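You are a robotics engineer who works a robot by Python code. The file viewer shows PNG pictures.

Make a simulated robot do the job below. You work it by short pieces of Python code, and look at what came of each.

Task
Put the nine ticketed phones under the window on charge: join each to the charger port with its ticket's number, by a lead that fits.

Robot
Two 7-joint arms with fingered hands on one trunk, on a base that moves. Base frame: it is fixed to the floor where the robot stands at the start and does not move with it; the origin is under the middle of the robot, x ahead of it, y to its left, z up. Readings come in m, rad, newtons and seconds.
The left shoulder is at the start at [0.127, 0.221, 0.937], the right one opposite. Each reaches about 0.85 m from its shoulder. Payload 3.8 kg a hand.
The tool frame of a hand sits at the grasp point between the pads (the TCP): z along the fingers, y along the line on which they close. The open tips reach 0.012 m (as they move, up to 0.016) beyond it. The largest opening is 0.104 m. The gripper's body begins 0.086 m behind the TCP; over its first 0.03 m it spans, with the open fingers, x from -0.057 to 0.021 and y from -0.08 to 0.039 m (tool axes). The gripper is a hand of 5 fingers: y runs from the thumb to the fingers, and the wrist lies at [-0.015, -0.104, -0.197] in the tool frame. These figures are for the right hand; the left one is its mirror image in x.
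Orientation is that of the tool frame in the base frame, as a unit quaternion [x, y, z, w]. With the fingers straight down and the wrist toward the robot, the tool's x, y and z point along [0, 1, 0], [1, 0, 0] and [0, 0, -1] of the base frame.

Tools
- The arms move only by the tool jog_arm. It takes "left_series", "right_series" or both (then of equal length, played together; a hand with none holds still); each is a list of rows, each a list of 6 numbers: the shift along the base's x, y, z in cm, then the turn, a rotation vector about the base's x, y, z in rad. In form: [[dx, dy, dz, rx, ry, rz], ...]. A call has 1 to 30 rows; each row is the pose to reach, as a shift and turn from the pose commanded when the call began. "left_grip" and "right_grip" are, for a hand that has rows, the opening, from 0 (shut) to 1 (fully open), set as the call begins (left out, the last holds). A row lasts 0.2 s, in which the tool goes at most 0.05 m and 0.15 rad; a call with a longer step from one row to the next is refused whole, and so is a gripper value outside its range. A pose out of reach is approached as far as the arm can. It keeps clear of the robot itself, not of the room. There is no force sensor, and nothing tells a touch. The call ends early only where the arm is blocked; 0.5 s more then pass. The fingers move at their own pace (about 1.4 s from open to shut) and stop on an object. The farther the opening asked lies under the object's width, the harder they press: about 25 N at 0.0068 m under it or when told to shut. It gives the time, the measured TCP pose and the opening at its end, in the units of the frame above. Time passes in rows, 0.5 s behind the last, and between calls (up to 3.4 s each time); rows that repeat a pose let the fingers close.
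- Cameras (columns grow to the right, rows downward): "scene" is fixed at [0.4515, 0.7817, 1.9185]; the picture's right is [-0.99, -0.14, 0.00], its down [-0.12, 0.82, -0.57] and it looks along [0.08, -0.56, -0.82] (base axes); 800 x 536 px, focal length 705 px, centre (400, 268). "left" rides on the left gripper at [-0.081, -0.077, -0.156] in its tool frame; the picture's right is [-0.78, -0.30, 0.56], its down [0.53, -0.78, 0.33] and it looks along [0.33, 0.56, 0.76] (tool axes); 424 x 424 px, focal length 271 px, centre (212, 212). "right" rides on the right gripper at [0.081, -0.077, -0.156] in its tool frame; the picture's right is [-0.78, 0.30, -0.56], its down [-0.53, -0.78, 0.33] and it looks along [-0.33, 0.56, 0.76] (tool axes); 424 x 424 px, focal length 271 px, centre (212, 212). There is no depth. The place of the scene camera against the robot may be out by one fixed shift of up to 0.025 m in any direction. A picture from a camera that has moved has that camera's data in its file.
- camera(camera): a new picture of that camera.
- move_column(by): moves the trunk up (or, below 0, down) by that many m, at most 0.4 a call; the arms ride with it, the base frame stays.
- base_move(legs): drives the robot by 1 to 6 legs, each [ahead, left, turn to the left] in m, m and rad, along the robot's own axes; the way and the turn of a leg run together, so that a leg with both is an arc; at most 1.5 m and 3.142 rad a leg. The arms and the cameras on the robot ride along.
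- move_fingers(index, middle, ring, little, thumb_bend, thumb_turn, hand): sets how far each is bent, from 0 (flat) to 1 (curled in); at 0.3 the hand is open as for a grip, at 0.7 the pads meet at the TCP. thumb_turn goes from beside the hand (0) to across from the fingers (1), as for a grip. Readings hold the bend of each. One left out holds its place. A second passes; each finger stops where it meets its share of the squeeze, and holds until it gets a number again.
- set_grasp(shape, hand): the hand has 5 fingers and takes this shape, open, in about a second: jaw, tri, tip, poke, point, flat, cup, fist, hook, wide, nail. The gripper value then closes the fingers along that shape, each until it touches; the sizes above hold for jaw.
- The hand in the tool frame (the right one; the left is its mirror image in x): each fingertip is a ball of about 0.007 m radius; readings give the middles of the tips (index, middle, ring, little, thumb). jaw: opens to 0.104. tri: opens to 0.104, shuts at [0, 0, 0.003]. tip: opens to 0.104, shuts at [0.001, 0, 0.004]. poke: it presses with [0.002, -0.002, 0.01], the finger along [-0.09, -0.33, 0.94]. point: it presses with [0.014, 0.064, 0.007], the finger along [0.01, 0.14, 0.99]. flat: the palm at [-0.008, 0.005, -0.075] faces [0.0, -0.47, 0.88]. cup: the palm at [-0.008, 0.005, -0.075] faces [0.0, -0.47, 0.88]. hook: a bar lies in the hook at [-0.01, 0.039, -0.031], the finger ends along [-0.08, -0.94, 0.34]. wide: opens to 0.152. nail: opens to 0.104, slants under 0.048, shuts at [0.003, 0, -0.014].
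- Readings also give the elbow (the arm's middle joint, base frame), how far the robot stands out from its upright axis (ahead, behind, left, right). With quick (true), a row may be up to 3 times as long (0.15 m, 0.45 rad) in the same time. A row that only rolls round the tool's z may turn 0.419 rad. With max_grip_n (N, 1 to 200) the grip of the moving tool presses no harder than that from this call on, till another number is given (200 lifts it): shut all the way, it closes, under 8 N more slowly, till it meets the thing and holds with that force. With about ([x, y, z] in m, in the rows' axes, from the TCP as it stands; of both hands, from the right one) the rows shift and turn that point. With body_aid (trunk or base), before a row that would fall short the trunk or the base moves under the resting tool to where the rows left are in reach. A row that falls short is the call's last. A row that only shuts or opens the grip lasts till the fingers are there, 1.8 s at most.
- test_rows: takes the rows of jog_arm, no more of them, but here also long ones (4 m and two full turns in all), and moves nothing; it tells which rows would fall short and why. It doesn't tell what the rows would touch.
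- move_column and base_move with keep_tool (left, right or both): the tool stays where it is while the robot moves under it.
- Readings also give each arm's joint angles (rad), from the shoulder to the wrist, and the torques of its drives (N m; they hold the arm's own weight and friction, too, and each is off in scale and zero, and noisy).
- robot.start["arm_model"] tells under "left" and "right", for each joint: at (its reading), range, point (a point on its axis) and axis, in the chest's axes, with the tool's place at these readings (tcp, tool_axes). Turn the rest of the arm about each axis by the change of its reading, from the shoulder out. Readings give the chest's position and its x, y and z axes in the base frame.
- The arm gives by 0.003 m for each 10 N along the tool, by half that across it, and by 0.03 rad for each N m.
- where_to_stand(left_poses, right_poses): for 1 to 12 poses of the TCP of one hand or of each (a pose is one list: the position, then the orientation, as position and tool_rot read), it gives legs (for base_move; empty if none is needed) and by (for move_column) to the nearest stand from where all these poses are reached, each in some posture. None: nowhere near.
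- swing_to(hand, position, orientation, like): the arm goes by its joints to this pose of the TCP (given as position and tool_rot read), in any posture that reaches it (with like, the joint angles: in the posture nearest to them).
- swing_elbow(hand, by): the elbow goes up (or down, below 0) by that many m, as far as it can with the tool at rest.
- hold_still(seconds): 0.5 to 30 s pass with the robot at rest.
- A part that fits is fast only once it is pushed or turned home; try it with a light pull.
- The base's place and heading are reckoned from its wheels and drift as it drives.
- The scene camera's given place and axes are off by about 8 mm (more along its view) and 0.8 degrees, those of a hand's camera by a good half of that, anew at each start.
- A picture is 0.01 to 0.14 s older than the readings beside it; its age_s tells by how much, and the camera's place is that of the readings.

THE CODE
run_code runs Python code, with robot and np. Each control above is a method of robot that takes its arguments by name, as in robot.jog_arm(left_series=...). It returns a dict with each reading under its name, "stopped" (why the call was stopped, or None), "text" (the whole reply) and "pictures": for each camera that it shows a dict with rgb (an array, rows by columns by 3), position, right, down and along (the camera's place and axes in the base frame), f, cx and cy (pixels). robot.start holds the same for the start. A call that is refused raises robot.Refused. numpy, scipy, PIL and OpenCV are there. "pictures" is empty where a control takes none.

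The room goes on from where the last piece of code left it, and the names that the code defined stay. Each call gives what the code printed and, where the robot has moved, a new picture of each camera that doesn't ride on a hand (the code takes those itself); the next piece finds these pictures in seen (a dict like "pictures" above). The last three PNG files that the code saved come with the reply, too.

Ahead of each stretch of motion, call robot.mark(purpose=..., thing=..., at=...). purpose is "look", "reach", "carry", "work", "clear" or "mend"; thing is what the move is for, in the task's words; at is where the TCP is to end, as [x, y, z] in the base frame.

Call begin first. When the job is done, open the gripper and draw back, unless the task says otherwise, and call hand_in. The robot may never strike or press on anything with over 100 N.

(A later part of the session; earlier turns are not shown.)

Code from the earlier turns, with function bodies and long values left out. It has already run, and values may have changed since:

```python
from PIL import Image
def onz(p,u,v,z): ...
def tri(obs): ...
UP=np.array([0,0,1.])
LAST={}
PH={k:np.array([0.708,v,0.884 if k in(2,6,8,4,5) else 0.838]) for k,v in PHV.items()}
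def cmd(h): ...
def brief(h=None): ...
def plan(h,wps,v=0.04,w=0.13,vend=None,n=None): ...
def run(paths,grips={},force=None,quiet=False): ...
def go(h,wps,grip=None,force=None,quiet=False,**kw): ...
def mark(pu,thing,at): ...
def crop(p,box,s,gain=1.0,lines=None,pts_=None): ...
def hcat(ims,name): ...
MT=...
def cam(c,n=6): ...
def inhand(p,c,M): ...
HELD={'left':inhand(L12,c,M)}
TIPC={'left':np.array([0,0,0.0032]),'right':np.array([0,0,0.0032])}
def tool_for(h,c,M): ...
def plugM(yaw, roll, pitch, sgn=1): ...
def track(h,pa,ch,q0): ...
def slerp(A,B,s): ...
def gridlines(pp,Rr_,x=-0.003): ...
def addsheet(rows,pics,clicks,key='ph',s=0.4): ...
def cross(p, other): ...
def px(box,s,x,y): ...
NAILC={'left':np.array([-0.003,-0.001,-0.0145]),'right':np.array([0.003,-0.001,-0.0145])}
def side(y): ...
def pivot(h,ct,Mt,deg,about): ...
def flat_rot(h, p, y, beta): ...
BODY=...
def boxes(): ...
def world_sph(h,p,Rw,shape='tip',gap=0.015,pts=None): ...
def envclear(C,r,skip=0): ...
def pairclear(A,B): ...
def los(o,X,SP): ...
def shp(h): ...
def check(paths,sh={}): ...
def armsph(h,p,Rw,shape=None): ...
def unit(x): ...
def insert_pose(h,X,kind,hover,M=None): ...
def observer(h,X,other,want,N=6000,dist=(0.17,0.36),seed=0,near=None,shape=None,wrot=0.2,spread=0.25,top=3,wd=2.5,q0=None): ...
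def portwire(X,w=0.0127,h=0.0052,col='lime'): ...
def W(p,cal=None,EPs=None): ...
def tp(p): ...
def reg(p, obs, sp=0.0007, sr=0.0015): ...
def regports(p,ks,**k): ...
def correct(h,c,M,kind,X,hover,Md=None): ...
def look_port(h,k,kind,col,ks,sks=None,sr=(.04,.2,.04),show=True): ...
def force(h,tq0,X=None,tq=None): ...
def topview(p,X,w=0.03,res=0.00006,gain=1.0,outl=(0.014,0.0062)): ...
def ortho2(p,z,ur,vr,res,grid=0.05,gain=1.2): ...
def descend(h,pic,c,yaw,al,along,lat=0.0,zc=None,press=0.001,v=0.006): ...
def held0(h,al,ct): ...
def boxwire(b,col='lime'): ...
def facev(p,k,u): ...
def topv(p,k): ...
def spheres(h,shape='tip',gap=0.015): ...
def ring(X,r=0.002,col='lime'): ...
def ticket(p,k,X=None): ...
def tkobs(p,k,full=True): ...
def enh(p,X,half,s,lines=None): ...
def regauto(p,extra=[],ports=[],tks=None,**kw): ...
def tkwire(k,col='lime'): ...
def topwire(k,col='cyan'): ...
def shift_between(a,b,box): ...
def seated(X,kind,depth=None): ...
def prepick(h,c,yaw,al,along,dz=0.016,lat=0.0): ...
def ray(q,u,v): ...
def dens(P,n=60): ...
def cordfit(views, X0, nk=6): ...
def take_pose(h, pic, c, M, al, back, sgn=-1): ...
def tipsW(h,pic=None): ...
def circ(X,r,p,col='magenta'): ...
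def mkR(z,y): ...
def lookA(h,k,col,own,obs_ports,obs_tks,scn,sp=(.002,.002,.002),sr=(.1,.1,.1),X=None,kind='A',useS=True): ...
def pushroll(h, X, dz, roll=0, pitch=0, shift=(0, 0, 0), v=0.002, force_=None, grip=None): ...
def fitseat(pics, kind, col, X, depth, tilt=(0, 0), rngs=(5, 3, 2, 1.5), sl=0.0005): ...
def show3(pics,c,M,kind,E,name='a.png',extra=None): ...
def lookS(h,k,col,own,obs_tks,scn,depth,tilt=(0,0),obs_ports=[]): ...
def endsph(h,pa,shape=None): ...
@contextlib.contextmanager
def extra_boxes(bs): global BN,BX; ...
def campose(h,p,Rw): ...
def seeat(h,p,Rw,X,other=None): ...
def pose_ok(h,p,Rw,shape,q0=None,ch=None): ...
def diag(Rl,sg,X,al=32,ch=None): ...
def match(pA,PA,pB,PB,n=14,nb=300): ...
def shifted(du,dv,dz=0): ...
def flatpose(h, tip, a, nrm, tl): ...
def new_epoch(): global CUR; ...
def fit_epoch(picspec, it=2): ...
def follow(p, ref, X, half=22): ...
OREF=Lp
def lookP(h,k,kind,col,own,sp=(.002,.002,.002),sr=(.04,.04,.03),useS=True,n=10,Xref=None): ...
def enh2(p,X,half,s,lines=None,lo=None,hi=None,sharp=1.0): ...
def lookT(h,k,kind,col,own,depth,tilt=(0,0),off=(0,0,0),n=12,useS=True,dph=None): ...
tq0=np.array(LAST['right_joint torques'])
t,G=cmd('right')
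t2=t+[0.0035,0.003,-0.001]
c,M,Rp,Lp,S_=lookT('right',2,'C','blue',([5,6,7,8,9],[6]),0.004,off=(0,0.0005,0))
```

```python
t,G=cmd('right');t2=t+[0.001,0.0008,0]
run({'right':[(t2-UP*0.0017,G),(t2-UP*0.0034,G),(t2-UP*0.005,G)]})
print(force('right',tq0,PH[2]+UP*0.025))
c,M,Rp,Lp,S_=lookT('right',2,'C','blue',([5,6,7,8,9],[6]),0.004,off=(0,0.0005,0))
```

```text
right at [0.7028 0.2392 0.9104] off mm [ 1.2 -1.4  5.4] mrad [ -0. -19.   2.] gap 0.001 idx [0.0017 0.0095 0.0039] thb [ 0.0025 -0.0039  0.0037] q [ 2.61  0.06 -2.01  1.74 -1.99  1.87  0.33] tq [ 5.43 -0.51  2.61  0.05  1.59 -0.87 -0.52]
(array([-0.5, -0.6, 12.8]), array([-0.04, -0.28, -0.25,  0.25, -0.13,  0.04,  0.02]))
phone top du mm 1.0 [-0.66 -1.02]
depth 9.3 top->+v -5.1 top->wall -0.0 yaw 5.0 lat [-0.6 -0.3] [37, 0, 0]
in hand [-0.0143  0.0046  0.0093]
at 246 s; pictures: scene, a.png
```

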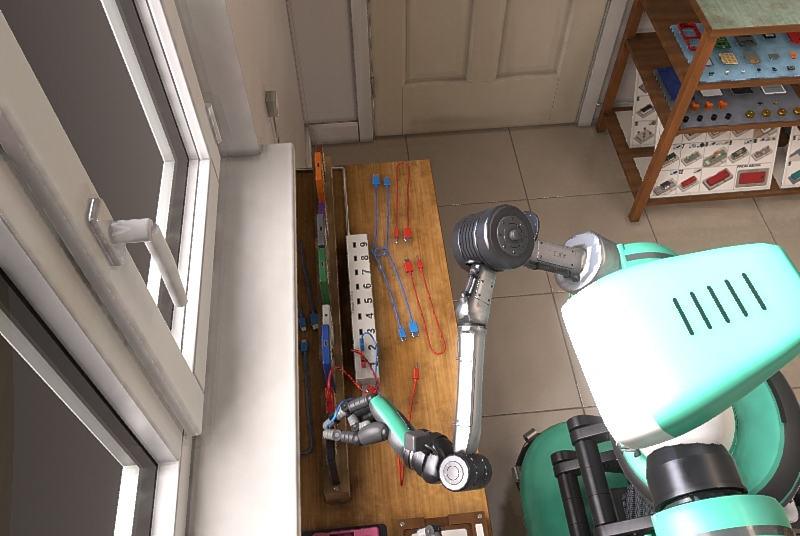

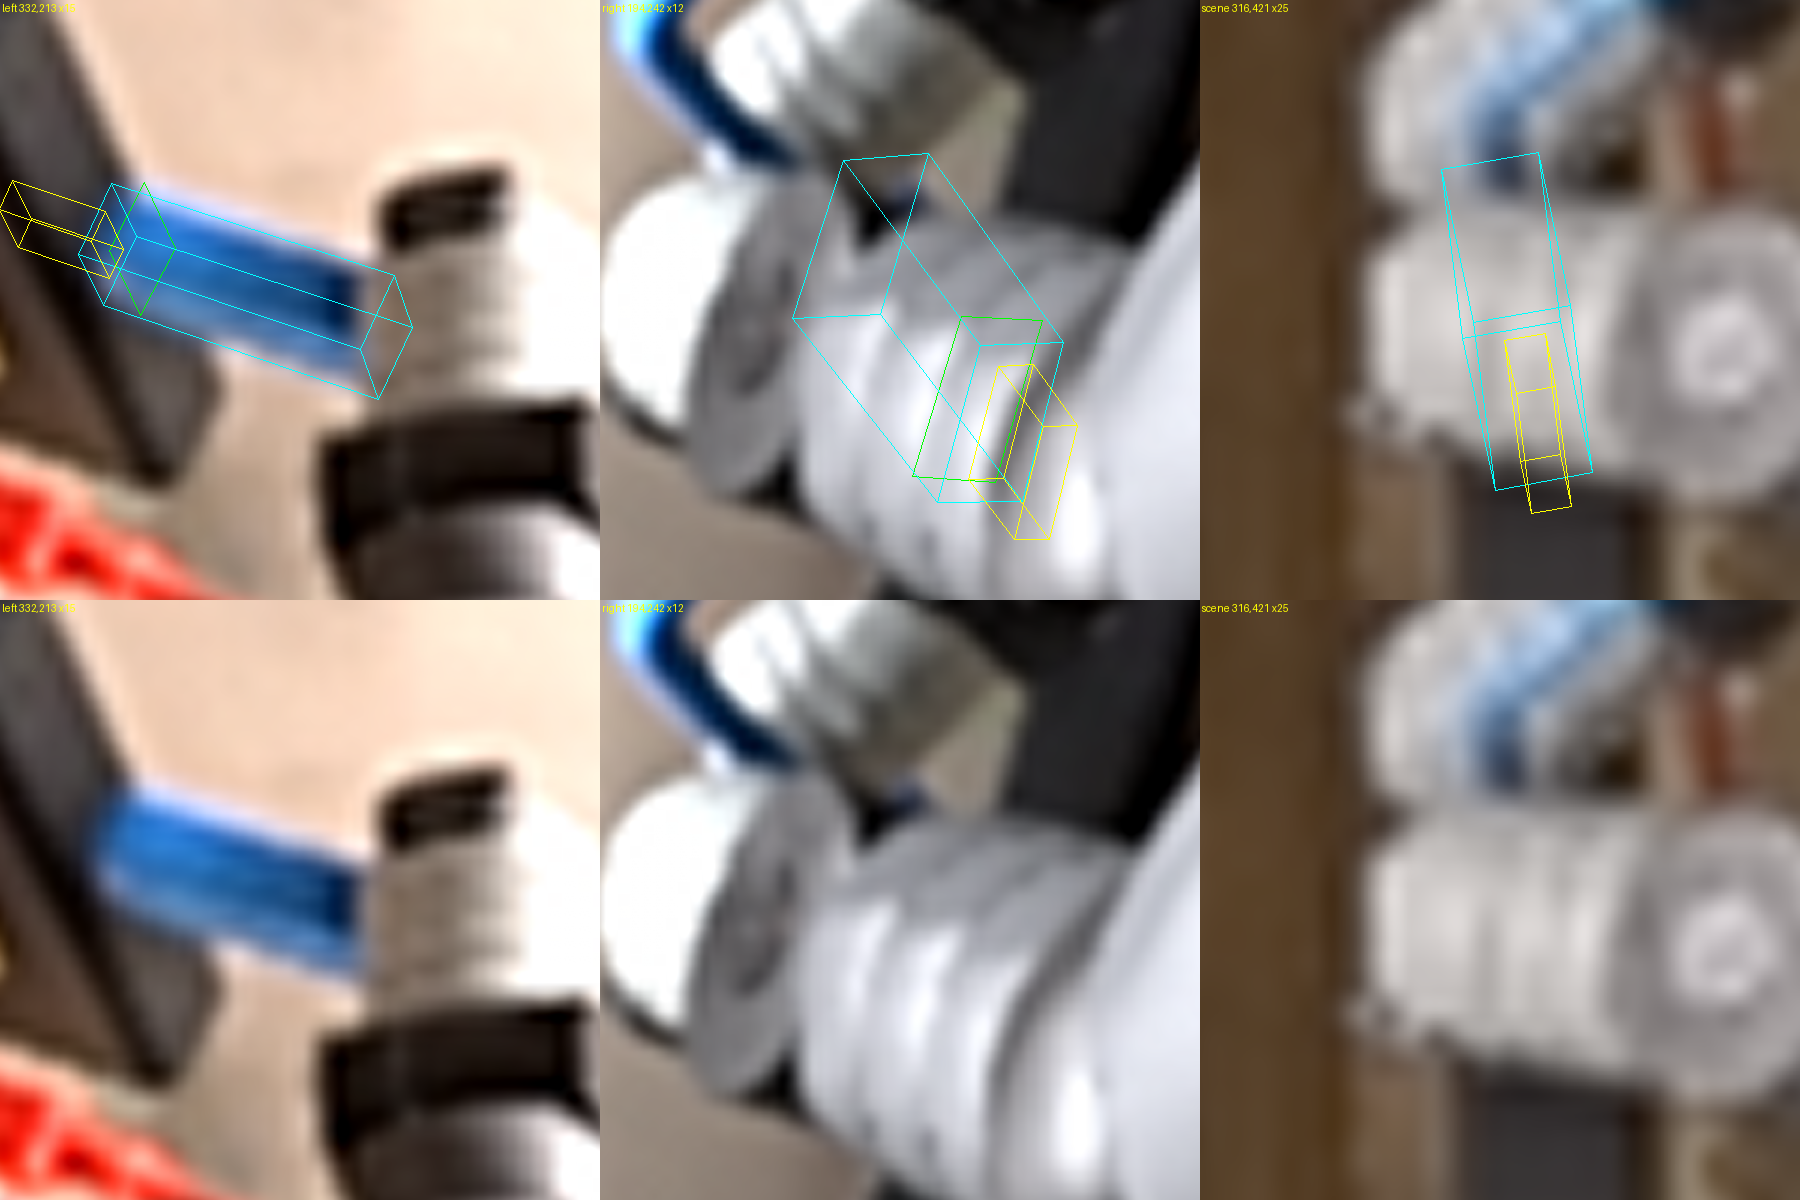

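```python
t,G=cmd('right')
run({'right':[(t-UP*0.002,G)]},quiet=True);print(force('right',tq0,PH[2]+UP*0.025));La=cam('left',8)
run({'right':[(t+UP*0.003,G),(t+UP*0.007,G),(t+UP*0.010,G),(t+UP*0.0125,G)]},{'right':0})
print(force('right',tq0,PH[2]+UP*0.025));Lb=cam('left',8)
for p in(La,Lb):
    for kk in('position','right','down','along','pose','ep','adj'): p[kk]=OREF[kk]
hcat([enh2(p,PH[2]-UP*0.005,36,12,tkwire(2)+portwire(PH[2],.0112,.006),sharp=0.4) for p in(La,Lb)],'a.png')
```

```text
(array([ 0.4, -1.2, 15.2]), array([-0.16, -0.25, -0.29,  0.39, -0.19,  0.04,  0.05]))
right at [0.7037 0.2409 0.9155] off mm [ 2.1  0.3 -2. ] mrad [-1. -2.  3.] gap 0.0012 idx [0.0008 0.0111 0.0039] thb [ 0.     -0.0038  0.0031] q [ 2.62  0.07 -2.    1.74 -1.97  1.87  0.3 ] tq [12.98  2.1   5.78 -3.72 -1.13  0.83  0.08]
(array([-1.2, -0. , -2.5]), array([-0.31,  0.22,  0.22, -0.12,  0.05, -0.  ,  0.05]))
at 248 s; pictures: scene, a.png
```

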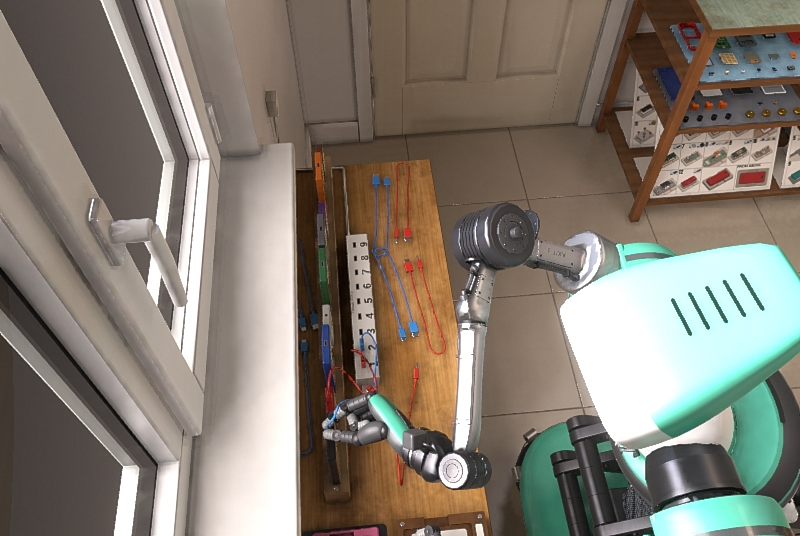

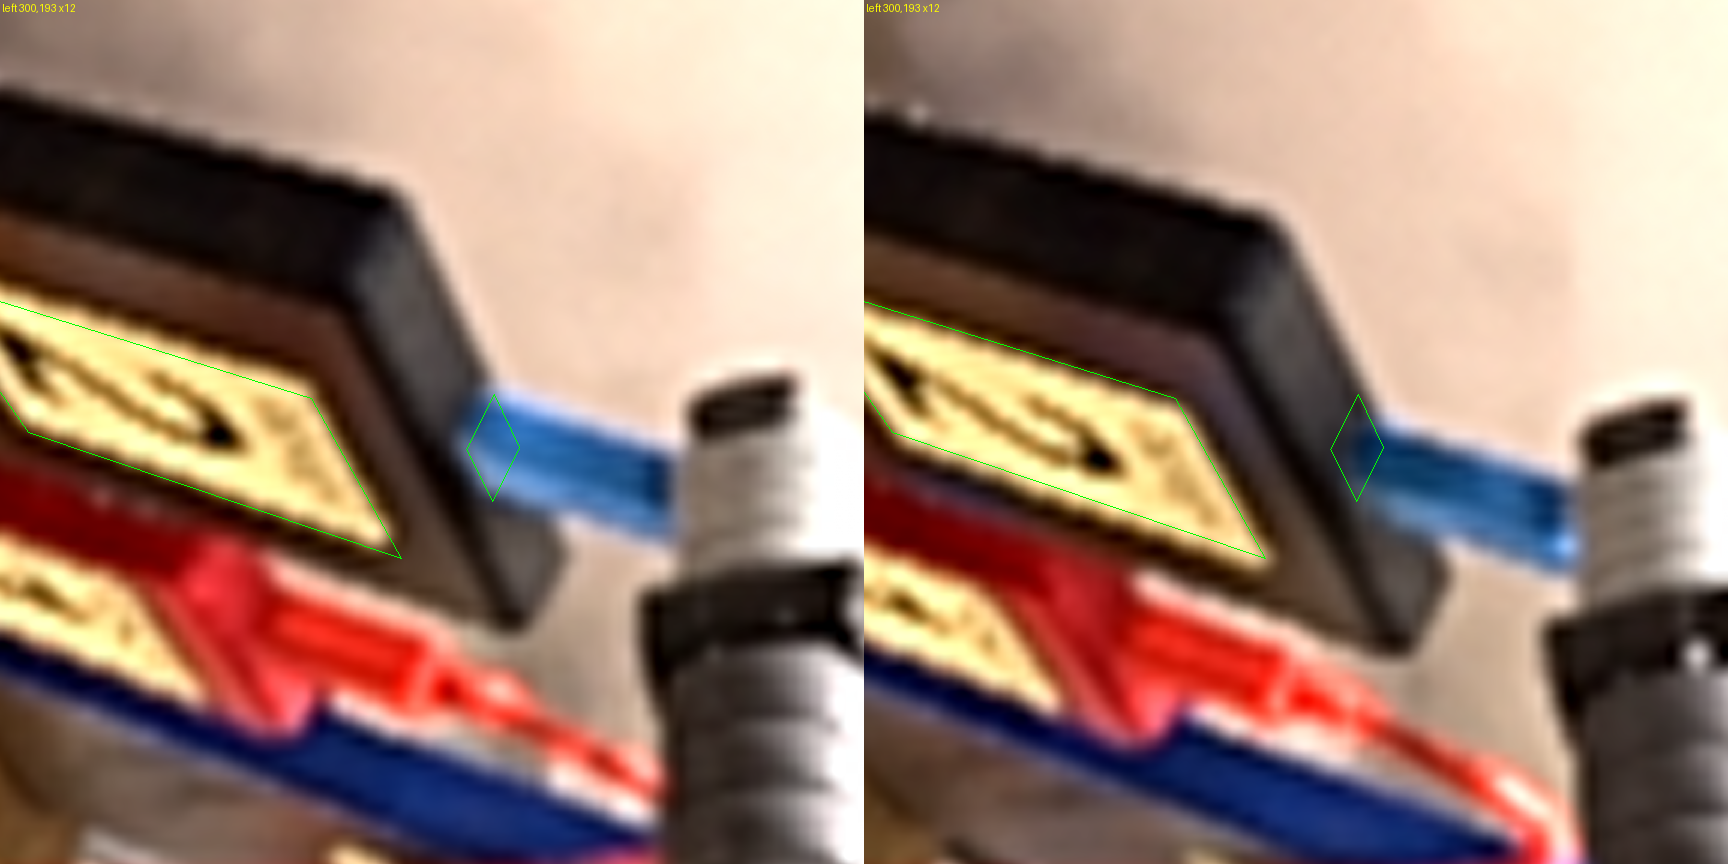

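```python
import inspect
names=['cam','W','tp','proj','tri','onz','cmd','meas','upd','brief','mark','plan','run','go','rows_of','check','pose_ok','shifted','observer','grip_rot','flatpose','plugM','tool_for','held0','inhand','outhand','insert_pose','correct','take_pose','pushroll','prepick','descend','tipsW','force','fit_flat','fit6','fitseat','lookA','lookS','lookP','lookT','regauto','new_epoch','fit_epoch','spheres','world_sph','envclear','pairclear','ortho2','crop','around','show3','match','dens','follow','regports','seeat','endsph','extra_boxes','ik','fk','chT']
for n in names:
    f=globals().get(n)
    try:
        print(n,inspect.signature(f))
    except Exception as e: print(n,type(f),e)
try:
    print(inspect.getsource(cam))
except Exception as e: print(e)
```

```text
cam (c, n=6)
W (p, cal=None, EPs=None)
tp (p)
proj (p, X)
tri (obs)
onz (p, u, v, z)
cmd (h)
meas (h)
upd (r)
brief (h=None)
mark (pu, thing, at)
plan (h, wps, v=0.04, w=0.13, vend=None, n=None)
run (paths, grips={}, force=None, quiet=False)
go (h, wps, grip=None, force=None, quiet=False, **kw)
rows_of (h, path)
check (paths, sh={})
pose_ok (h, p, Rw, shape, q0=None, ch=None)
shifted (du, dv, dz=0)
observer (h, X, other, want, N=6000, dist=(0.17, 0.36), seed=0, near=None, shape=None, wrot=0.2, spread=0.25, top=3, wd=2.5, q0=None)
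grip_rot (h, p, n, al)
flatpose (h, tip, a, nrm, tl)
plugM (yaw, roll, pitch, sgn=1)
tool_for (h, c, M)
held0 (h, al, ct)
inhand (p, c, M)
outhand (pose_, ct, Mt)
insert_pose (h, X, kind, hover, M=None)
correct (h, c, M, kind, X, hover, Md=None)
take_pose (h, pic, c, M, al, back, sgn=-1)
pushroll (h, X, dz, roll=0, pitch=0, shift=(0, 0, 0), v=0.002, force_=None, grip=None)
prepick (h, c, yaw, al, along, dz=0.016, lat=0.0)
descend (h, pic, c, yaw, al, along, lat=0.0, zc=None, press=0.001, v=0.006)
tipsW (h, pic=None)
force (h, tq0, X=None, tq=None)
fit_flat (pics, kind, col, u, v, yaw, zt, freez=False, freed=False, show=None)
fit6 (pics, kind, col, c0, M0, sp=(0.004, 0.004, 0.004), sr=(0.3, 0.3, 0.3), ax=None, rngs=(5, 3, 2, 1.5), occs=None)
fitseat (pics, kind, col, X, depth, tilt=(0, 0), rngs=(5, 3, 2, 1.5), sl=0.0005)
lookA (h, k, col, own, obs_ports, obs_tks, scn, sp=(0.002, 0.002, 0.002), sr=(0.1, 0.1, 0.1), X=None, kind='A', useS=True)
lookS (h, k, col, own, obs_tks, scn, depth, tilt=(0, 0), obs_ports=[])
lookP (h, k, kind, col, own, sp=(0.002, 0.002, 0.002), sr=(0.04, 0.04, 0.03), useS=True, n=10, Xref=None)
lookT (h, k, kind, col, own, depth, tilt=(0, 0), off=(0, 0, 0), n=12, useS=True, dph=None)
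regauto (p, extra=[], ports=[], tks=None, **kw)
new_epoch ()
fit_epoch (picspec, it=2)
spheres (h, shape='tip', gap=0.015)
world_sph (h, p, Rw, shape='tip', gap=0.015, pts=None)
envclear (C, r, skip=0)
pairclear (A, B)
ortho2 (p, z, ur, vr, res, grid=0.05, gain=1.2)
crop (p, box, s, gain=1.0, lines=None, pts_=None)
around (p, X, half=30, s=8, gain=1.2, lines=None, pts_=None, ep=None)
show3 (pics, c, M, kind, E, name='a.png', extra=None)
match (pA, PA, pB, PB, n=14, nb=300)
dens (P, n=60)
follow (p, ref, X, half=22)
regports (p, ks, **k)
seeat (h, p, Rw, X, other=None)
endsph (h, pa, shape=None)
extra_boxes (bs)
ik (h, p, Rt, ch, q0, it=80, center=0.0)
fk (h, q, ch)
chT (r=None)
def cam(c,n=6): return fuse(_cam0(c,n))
at 248 s; pictures: none, as the robot has not moved
```

```python
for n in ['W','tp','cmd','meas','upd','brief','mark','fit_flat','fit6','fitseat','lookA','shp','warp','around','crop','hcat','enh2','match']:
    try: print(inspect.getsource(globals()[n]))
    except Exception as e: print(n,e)
print(BODY);print(NAILC,TIPC,HELD,MT)
brief()
S_=cam('scene');O=cam('left');P=cam('right')
Image.fromarray(S_['rgb'].astype(np.uint8)).resize((1600,1072),Image.LANCZOS).save('s.png')
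hcat([Image.fromarray(O['rgb'].astype(np.uint8)).resize((848,848),Image.LANCZOS),Image.fromarray(P['rgb'].astype(np.uint8)).resize((848,848),Image.LANCZOS)]).save('h.png')
```

```text
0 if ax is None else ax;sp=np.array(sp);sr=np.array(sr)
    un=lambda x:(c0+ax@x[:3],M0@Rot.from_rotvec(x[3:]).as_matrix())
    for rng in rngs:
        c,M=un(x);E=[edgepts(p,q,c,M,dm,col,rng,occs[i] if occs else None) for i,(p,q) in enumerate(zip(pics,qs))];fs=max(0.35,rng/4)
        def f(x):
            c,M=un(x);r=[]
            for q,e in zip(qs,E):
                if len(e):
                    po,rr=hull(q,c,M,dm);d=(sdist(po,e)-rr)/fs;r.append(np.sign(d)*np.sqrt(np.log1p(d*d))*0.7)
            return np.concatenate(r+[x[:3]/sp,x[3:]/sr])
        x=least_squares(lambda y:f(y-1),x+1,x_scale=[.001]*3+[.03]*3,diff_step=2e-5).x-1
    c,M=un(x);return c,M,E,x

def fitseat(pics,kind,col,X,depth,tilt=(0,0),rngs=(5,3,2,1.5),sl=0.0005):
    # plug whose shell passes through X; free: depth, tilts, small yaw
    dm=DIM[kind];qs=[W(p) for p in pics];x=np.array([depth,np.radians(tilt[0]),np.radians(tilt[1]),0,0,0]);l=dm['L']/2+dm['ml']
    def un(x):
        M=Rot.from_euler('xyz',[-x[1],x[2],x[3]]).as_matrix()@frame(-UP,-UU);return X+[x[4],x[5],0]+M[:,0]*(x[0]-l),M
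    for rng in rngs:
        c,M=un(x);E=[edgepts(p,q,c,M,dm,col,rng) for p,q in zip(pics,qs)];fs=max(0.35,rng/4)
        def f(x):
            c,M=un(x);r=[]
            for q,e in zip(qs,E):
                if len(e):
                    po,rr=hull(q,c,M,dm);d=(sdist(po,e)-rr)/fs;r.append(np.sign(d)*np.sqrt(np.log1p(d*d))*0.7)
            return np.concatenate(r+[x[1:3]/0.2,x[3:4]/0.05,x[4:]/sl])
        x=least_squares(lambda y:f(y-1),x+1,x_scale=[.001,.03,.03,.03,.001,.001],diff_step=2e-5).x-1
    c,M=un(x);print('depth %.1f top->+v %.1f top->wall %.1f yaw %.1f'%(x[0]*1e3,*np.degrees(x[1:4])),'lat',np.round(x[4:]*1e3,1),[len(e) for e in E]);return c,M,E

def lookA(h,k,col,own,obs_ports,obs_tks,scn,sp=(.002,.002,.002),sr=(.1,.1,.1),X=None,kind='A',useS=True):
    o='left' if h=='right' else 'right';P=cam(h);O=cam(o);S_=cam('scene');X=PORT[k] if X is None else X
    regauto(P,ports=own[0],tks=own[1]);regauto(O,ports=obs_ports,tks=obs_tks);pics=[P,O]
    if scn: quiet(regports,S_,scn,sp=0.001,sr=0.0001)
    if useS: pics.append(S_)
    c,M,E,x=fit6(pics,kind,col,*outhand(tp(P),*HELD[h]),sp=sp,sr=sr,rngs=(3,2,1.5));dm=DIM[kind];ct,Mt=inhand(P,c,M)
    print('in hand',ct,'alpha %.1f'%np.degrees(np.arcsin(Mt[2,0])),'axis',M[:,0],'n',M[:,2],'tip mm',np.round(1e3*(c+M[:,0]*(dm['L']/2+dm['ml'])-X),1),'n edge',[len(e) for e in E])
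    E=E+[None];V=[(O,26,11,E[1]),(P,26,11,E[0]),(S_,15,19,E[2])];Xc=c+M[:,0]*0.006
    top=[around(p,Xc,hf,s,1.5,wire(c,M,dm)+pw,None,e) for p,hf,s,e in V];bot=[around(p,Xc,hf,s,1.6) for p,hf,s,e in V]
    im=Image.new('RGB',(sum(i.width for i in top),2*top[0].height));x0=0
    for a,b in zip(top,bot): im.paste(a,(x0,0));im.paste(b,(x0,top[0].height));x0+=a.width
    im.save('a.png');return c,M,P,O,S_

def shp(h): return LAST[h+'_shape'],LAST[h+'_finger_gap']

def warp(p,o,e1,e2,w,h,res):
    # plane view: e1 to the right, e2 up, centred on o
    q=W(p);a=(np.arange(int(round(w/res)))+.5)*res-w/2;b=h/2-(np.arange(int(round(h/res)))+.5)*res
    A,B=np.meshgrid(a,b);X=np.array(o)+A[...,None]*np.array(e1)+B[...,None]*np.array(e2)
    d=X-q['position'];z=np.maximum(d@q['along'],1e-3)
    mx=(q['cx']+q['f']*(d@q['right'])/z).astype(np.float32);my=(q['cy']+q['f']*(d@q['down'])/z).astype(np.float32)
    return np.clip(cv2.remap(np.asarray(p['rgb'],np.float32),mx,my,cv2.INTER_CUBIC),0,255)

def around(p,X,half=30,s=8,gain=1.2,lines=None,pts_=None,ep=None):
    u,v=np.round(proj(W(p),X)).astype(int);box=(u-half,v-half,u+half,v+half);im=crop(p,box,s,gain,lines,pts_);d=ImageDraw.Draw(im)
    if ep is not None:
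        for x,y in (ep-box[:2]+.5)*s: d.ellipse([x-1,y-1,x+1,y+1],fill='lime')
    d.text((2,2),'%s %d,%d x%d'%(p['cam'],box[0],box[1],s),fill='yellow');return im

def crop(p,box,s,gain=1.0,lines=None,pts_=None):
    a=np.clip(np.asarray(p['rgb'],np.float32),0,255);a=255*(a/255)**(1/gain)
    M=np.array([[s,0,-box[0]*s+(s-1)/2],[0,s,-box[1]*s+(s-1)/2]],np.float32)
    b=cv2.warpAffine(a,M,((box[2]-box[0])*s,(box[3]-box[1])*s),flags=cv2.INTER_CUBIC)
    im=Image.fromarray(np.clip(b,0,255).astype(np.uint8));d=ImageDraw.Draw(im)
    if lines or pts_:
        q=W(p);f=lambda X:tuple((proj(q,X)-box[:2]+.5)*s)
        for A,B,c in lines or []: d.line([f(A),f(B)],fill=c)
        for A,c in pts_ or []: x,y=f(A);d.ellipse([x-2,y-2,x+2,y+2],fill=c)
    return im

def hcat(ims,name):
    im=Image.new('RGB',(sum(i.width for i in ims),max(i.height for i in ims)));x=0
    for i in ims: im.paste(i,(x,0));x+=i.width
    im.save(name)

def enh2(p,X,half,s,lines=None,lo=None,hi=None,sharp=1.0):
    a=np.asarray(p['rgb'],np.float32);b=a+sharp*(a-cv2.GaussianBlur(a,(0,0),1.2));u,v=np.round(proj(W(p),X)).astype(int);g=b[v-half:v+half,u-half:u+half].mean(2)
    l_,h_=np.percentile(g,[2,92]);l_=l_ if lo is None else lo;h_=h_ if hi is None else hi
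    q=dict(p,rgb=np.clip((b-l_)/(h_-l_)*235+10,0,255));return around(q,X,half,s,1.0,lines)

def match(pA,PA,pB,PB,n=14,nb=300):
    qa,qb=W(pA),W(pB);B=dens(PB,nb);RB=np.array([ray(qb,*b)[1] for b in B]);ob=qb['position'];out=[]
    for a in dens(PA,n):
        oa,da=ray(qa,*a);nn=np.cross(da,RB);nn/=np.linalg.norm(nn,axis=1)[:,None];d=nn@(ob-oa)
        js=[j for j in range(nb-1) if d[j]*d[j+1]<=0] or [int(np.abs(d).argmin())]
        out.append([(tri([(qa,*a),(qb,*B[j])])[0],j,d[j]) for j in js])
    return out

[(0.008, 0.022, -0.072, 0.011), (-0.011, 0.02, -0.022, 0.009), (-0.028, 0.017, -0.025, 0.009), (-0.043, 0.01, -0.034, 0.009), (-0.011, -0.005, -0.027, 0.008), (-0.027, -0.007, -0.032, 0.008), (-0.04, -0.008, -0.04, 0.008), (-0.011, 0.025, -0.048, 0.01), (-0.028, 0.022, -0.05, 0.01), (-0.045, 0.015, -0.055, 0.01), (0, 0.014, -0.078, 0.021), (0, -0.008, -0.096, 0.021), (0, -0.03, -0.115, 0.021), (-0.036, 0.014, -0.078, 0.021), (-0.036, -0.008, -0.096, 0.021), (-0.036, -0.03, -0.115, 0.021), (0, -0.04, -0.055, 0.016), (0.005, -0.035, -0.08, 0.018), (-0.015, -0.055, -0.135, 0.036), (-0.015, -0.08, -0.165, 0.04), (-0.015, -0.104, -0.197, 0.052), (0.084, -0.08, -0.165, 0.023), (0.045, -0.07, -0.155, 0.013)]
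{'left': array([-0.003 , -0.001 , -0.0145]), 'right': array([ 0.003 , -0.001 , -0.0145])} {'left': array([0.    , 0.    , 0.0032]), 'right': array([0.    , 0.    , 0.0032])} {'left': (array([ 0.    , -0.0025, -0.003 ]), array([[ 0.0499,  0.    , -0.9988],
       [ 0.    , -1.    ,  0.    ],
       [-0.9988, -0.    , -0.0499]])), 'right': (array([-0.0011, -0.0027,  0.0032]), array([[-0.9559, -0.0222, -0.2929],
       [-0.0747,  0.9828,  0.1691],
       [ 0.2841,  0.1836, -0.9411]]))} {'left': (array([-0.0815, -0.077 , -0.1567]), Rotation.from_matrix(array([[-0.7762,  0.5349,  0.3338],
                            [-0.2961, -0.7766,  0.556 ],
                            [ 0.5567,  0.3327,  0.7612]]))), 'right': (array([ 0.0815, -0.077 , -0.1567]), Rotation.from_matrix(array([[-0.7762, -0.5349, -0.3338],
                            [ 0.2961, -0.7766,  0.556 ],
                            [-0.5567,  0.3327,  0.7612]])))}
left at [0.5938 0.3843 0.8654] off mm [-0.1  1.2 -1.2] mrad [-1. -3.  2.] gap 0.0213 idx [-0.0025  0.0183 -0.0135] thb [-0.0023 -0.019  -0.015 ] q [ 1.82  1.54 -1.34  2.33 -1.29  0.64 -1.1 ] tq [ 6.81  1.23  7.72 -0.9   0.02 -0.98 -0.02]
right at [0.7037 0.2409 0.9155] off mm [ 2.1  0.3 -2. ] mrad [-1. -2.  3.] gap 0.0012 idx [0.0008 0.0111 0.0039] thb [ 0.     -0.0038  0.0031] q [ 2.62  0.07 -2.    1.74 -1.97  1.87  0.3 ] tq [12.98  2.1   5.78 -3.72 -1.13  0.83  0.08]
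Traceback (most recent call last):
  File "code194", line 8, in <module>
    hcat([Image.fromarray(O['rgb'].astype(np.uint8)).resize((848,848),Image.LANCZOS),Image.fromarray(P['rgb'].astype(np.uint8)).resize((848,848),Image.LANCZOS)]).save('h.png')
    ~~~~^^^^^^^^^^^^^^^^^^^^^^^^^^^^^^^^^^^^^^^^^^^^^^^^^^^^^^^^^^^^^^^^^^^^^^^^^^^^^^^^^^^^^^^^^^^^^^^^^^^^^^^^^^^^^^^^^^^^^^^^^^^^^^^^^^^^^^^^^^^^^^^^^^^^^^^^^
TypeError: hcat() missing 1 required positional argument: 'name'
at 248 s; pictures: s.png
```

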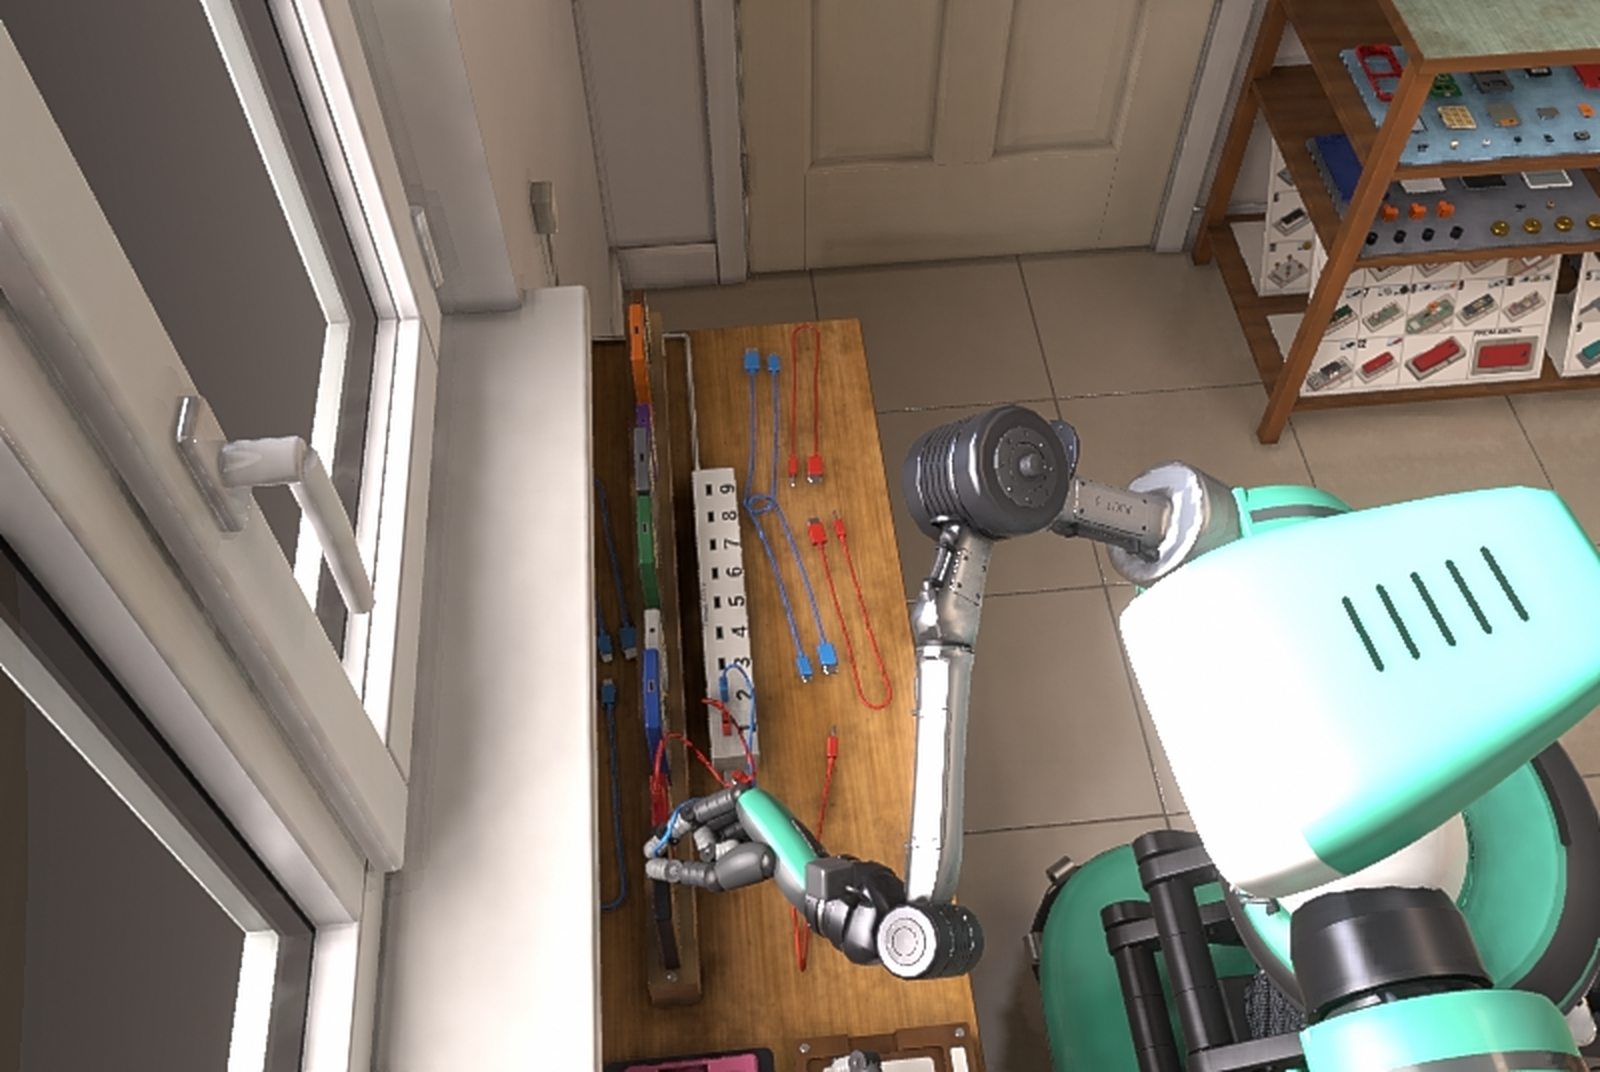

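```python
def big(p,s=2,g=1.2): return crop(p,(0,0,p['rgb'].shape[1],p['rgb'].shape[0]),s,g)
hcat([big(O),big(P)],'h.png')
print(cmd('right'),cmd('right')[1].as_matrix())
```

```text
(array([0.7016, 0.2406, 0.9175]), Rotation.from_matrix(array([[ 0.4384, -0.    ,  0.8988],
                            [ 0.    , -1.    , -0.    ],
                            [ 0.8988,  0.    , -0.4384]]))) [[ 0.4384 -0.      0.8988]
 [ 0.     -1.     -0.    ]
 [ 0.8988  0.     -0.4384]]
at 248 s; pictures: h.png
```

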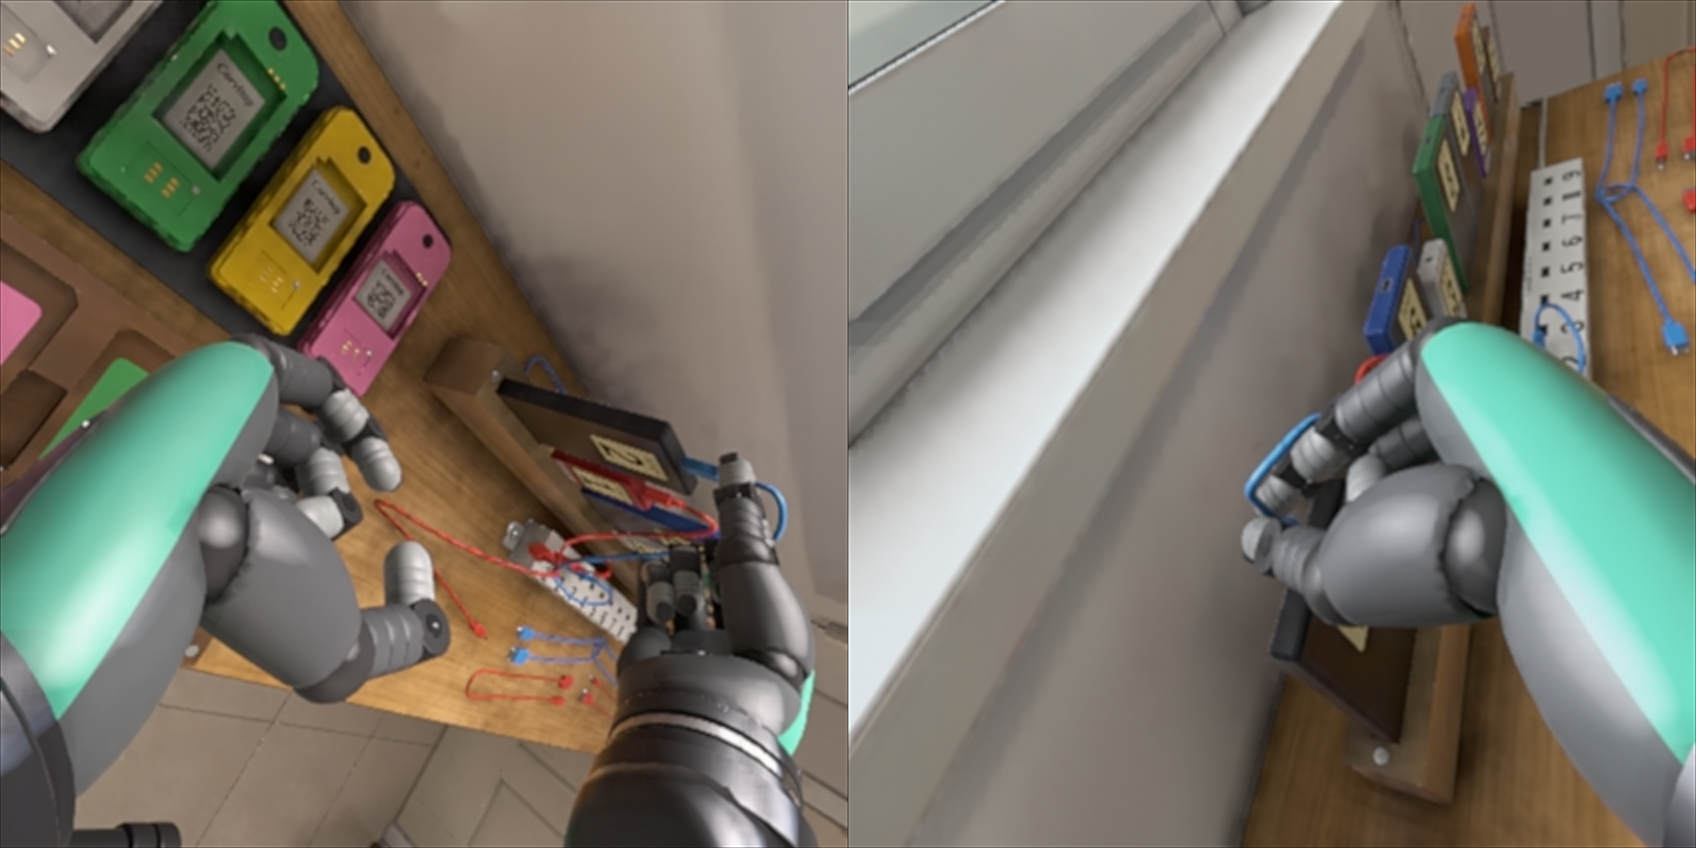

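```python
t,Rt=cmd('right');zt=Rt.apply([0,0,1])
mark('clear','blue lead at phone 2',t-zt*0.075+np.array([0,0.008,-0.012]))
tq=np.array(LAST['right_joint torques'])
go('right',[(t-UP*0.005,Rt)],v=0.004)
print(force('right',tq)[0])
t,Rt=cmd('right')
pa=[(t,Rt)]*2+plan('right',[(t-zt*0.025+np.array([0,0.003,-0.006]),Rt),(t-zt*0.075+np.array([0,0.008,-0.008]),Rt)],v=0.02)
check({'right':pa},{'right':('tip',0.021)})
run({'right':pa},{'right':0.2})
S_=cam('scene');O=cam('left');P=cam('right')
hcat([big(O),big(P)],'h.png')
crop(S_,(280,280,520,536),5,1.2).save('s.png')
```

```text
right at [0.7029 0.2397 0.9112] off mm [ 1.3 -0.9 -1.3] mrad [ 2. -9.  0.] gap 0.0012 idx [0.0008 0.0111 0.0039] thb [ 0.0015 -0.0045  0.0027] q [ 2.62  0.07 -2.    1.74 -1.98  1.87  0.31] tq [10.62  0.78  4.94 -2.04 -0.15  0.37 -0.19]
[ 1.9 -0.5  5. ]
right n 7 err 0.0000 margin 0.07 |j6| 1.85 body ((0.0253, 7, 'ph2'), 0) fingers ((0.0192, 3, 'ph2'), 0) q [ 2.77  0.05 -1.94  1.9  -1.78  1.94  0.41]
between (0.0481, 0)
right at [0.6343 0.2474 0.935 ] off mm [ 0.2 -1.2 -2.4] mrad [-1. -4.  3.] gap 0.0224 idx [-0.0003  0.0175  0.0038] thb [-0.0005 -0.0183  0.0043] q [ 2.69  0.08 -1.88  1.91 -1.86  2.01  0.4 ] tq [10.79  1.54  5.27 -3.13 -0.53  0.79 -0.02]
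at 251 s; pictures: scene, h.png, s.png
```

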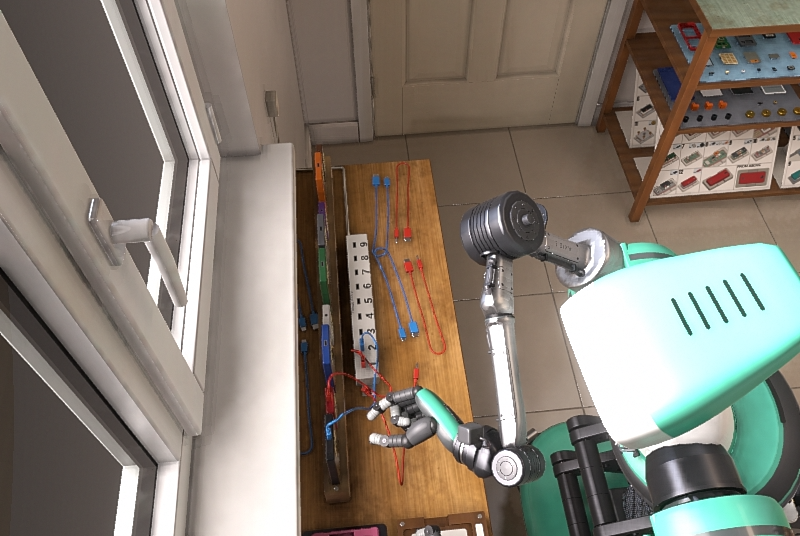

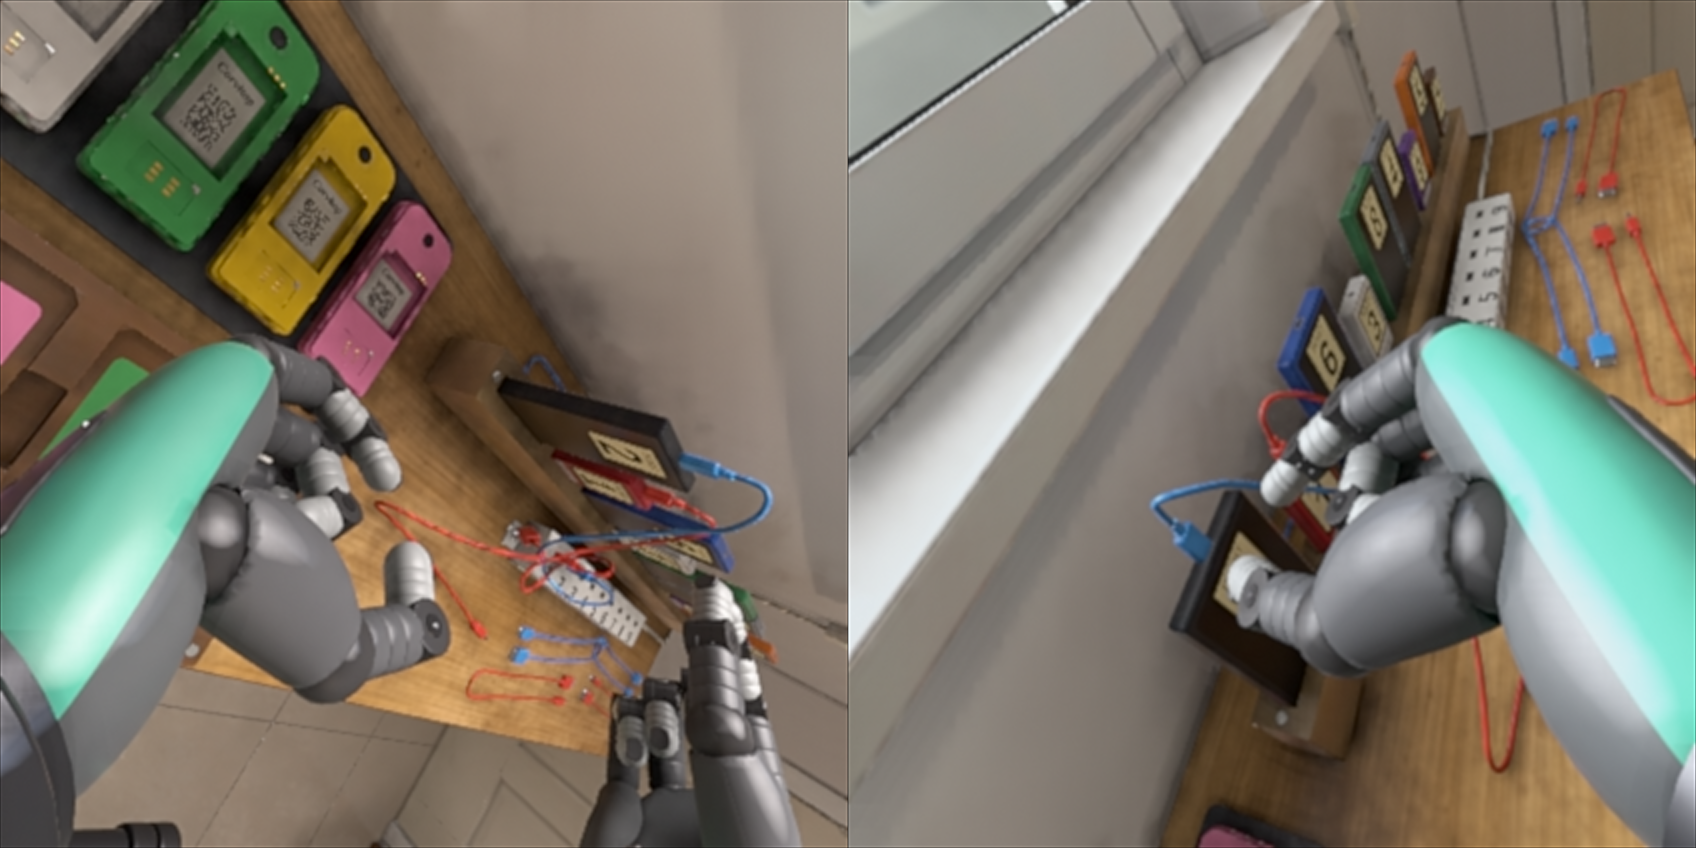

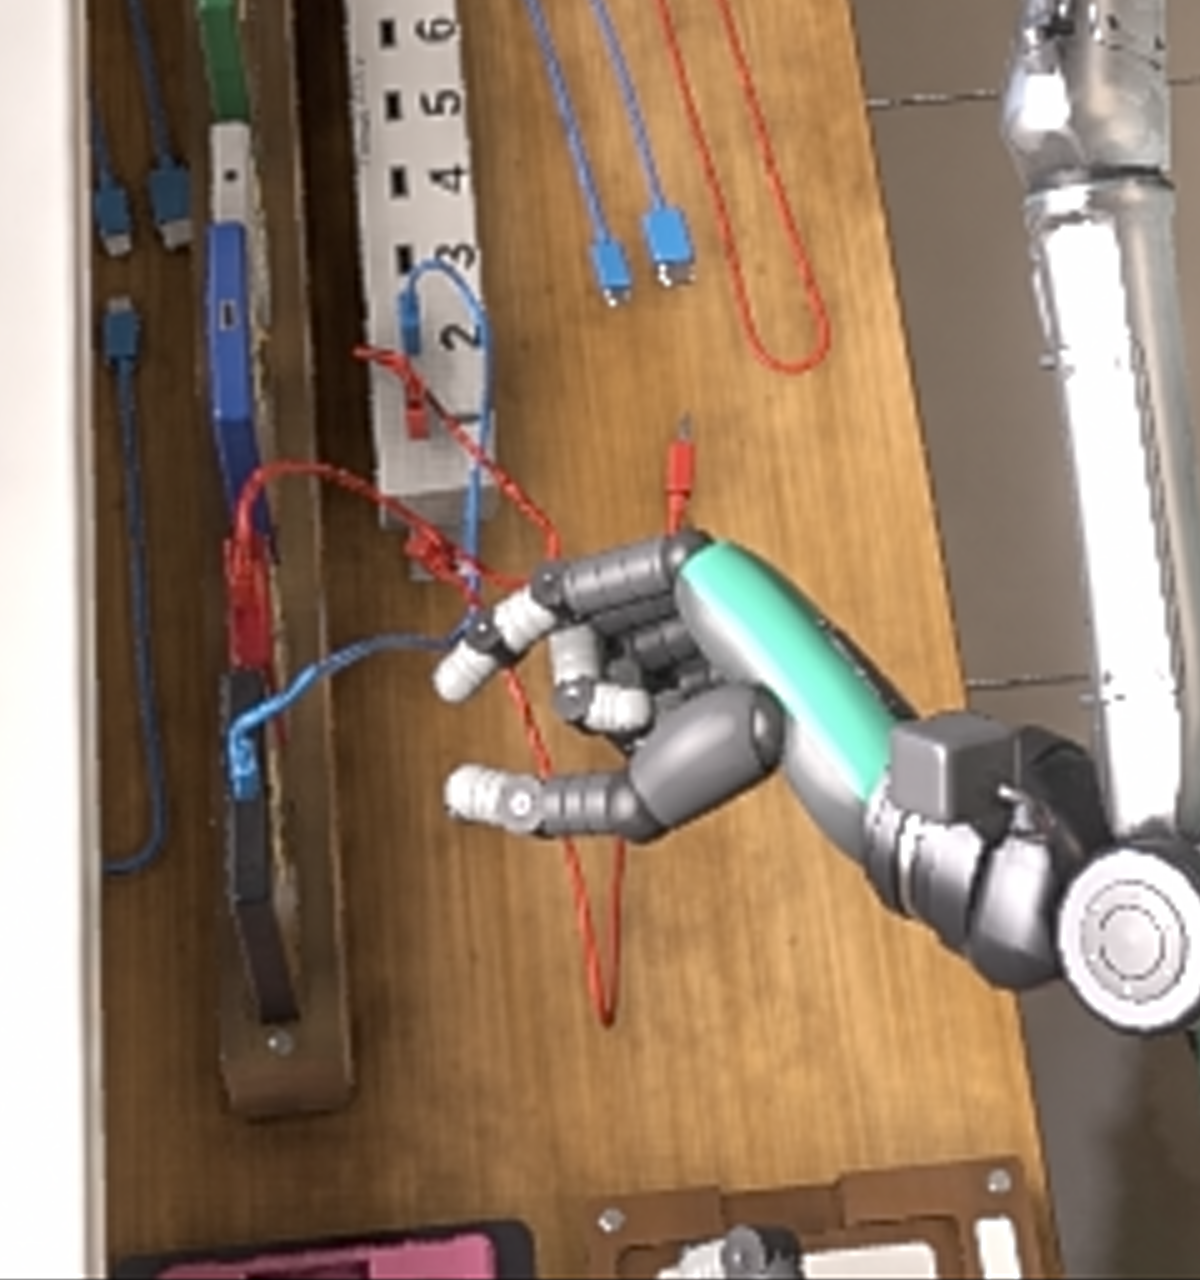

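```python
S_=cam('scene',10);O=cam('left',12)
hcat([crop(O,(230,240,340,330),9,1.3),crop(S_,(330,335,410,425),9,1.3)],'a.png')
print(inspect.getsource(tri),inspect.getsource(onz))
print(tri([(W(O),264,267.5),(W(S_),365.5,390)]))
```

```text
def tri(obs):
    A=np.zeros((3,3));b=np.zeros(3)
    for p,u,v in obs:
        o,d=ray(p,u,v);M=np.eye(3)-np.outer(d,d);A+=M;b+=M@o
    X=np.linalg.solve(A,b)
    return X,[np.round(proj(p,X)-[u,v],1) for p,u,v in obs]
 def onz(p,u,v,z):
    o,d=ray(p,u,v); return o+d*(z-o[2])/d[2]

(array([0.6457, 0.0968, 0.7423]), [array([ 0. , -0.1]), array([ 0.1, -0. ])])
at 251 s; pictures: a.png
```

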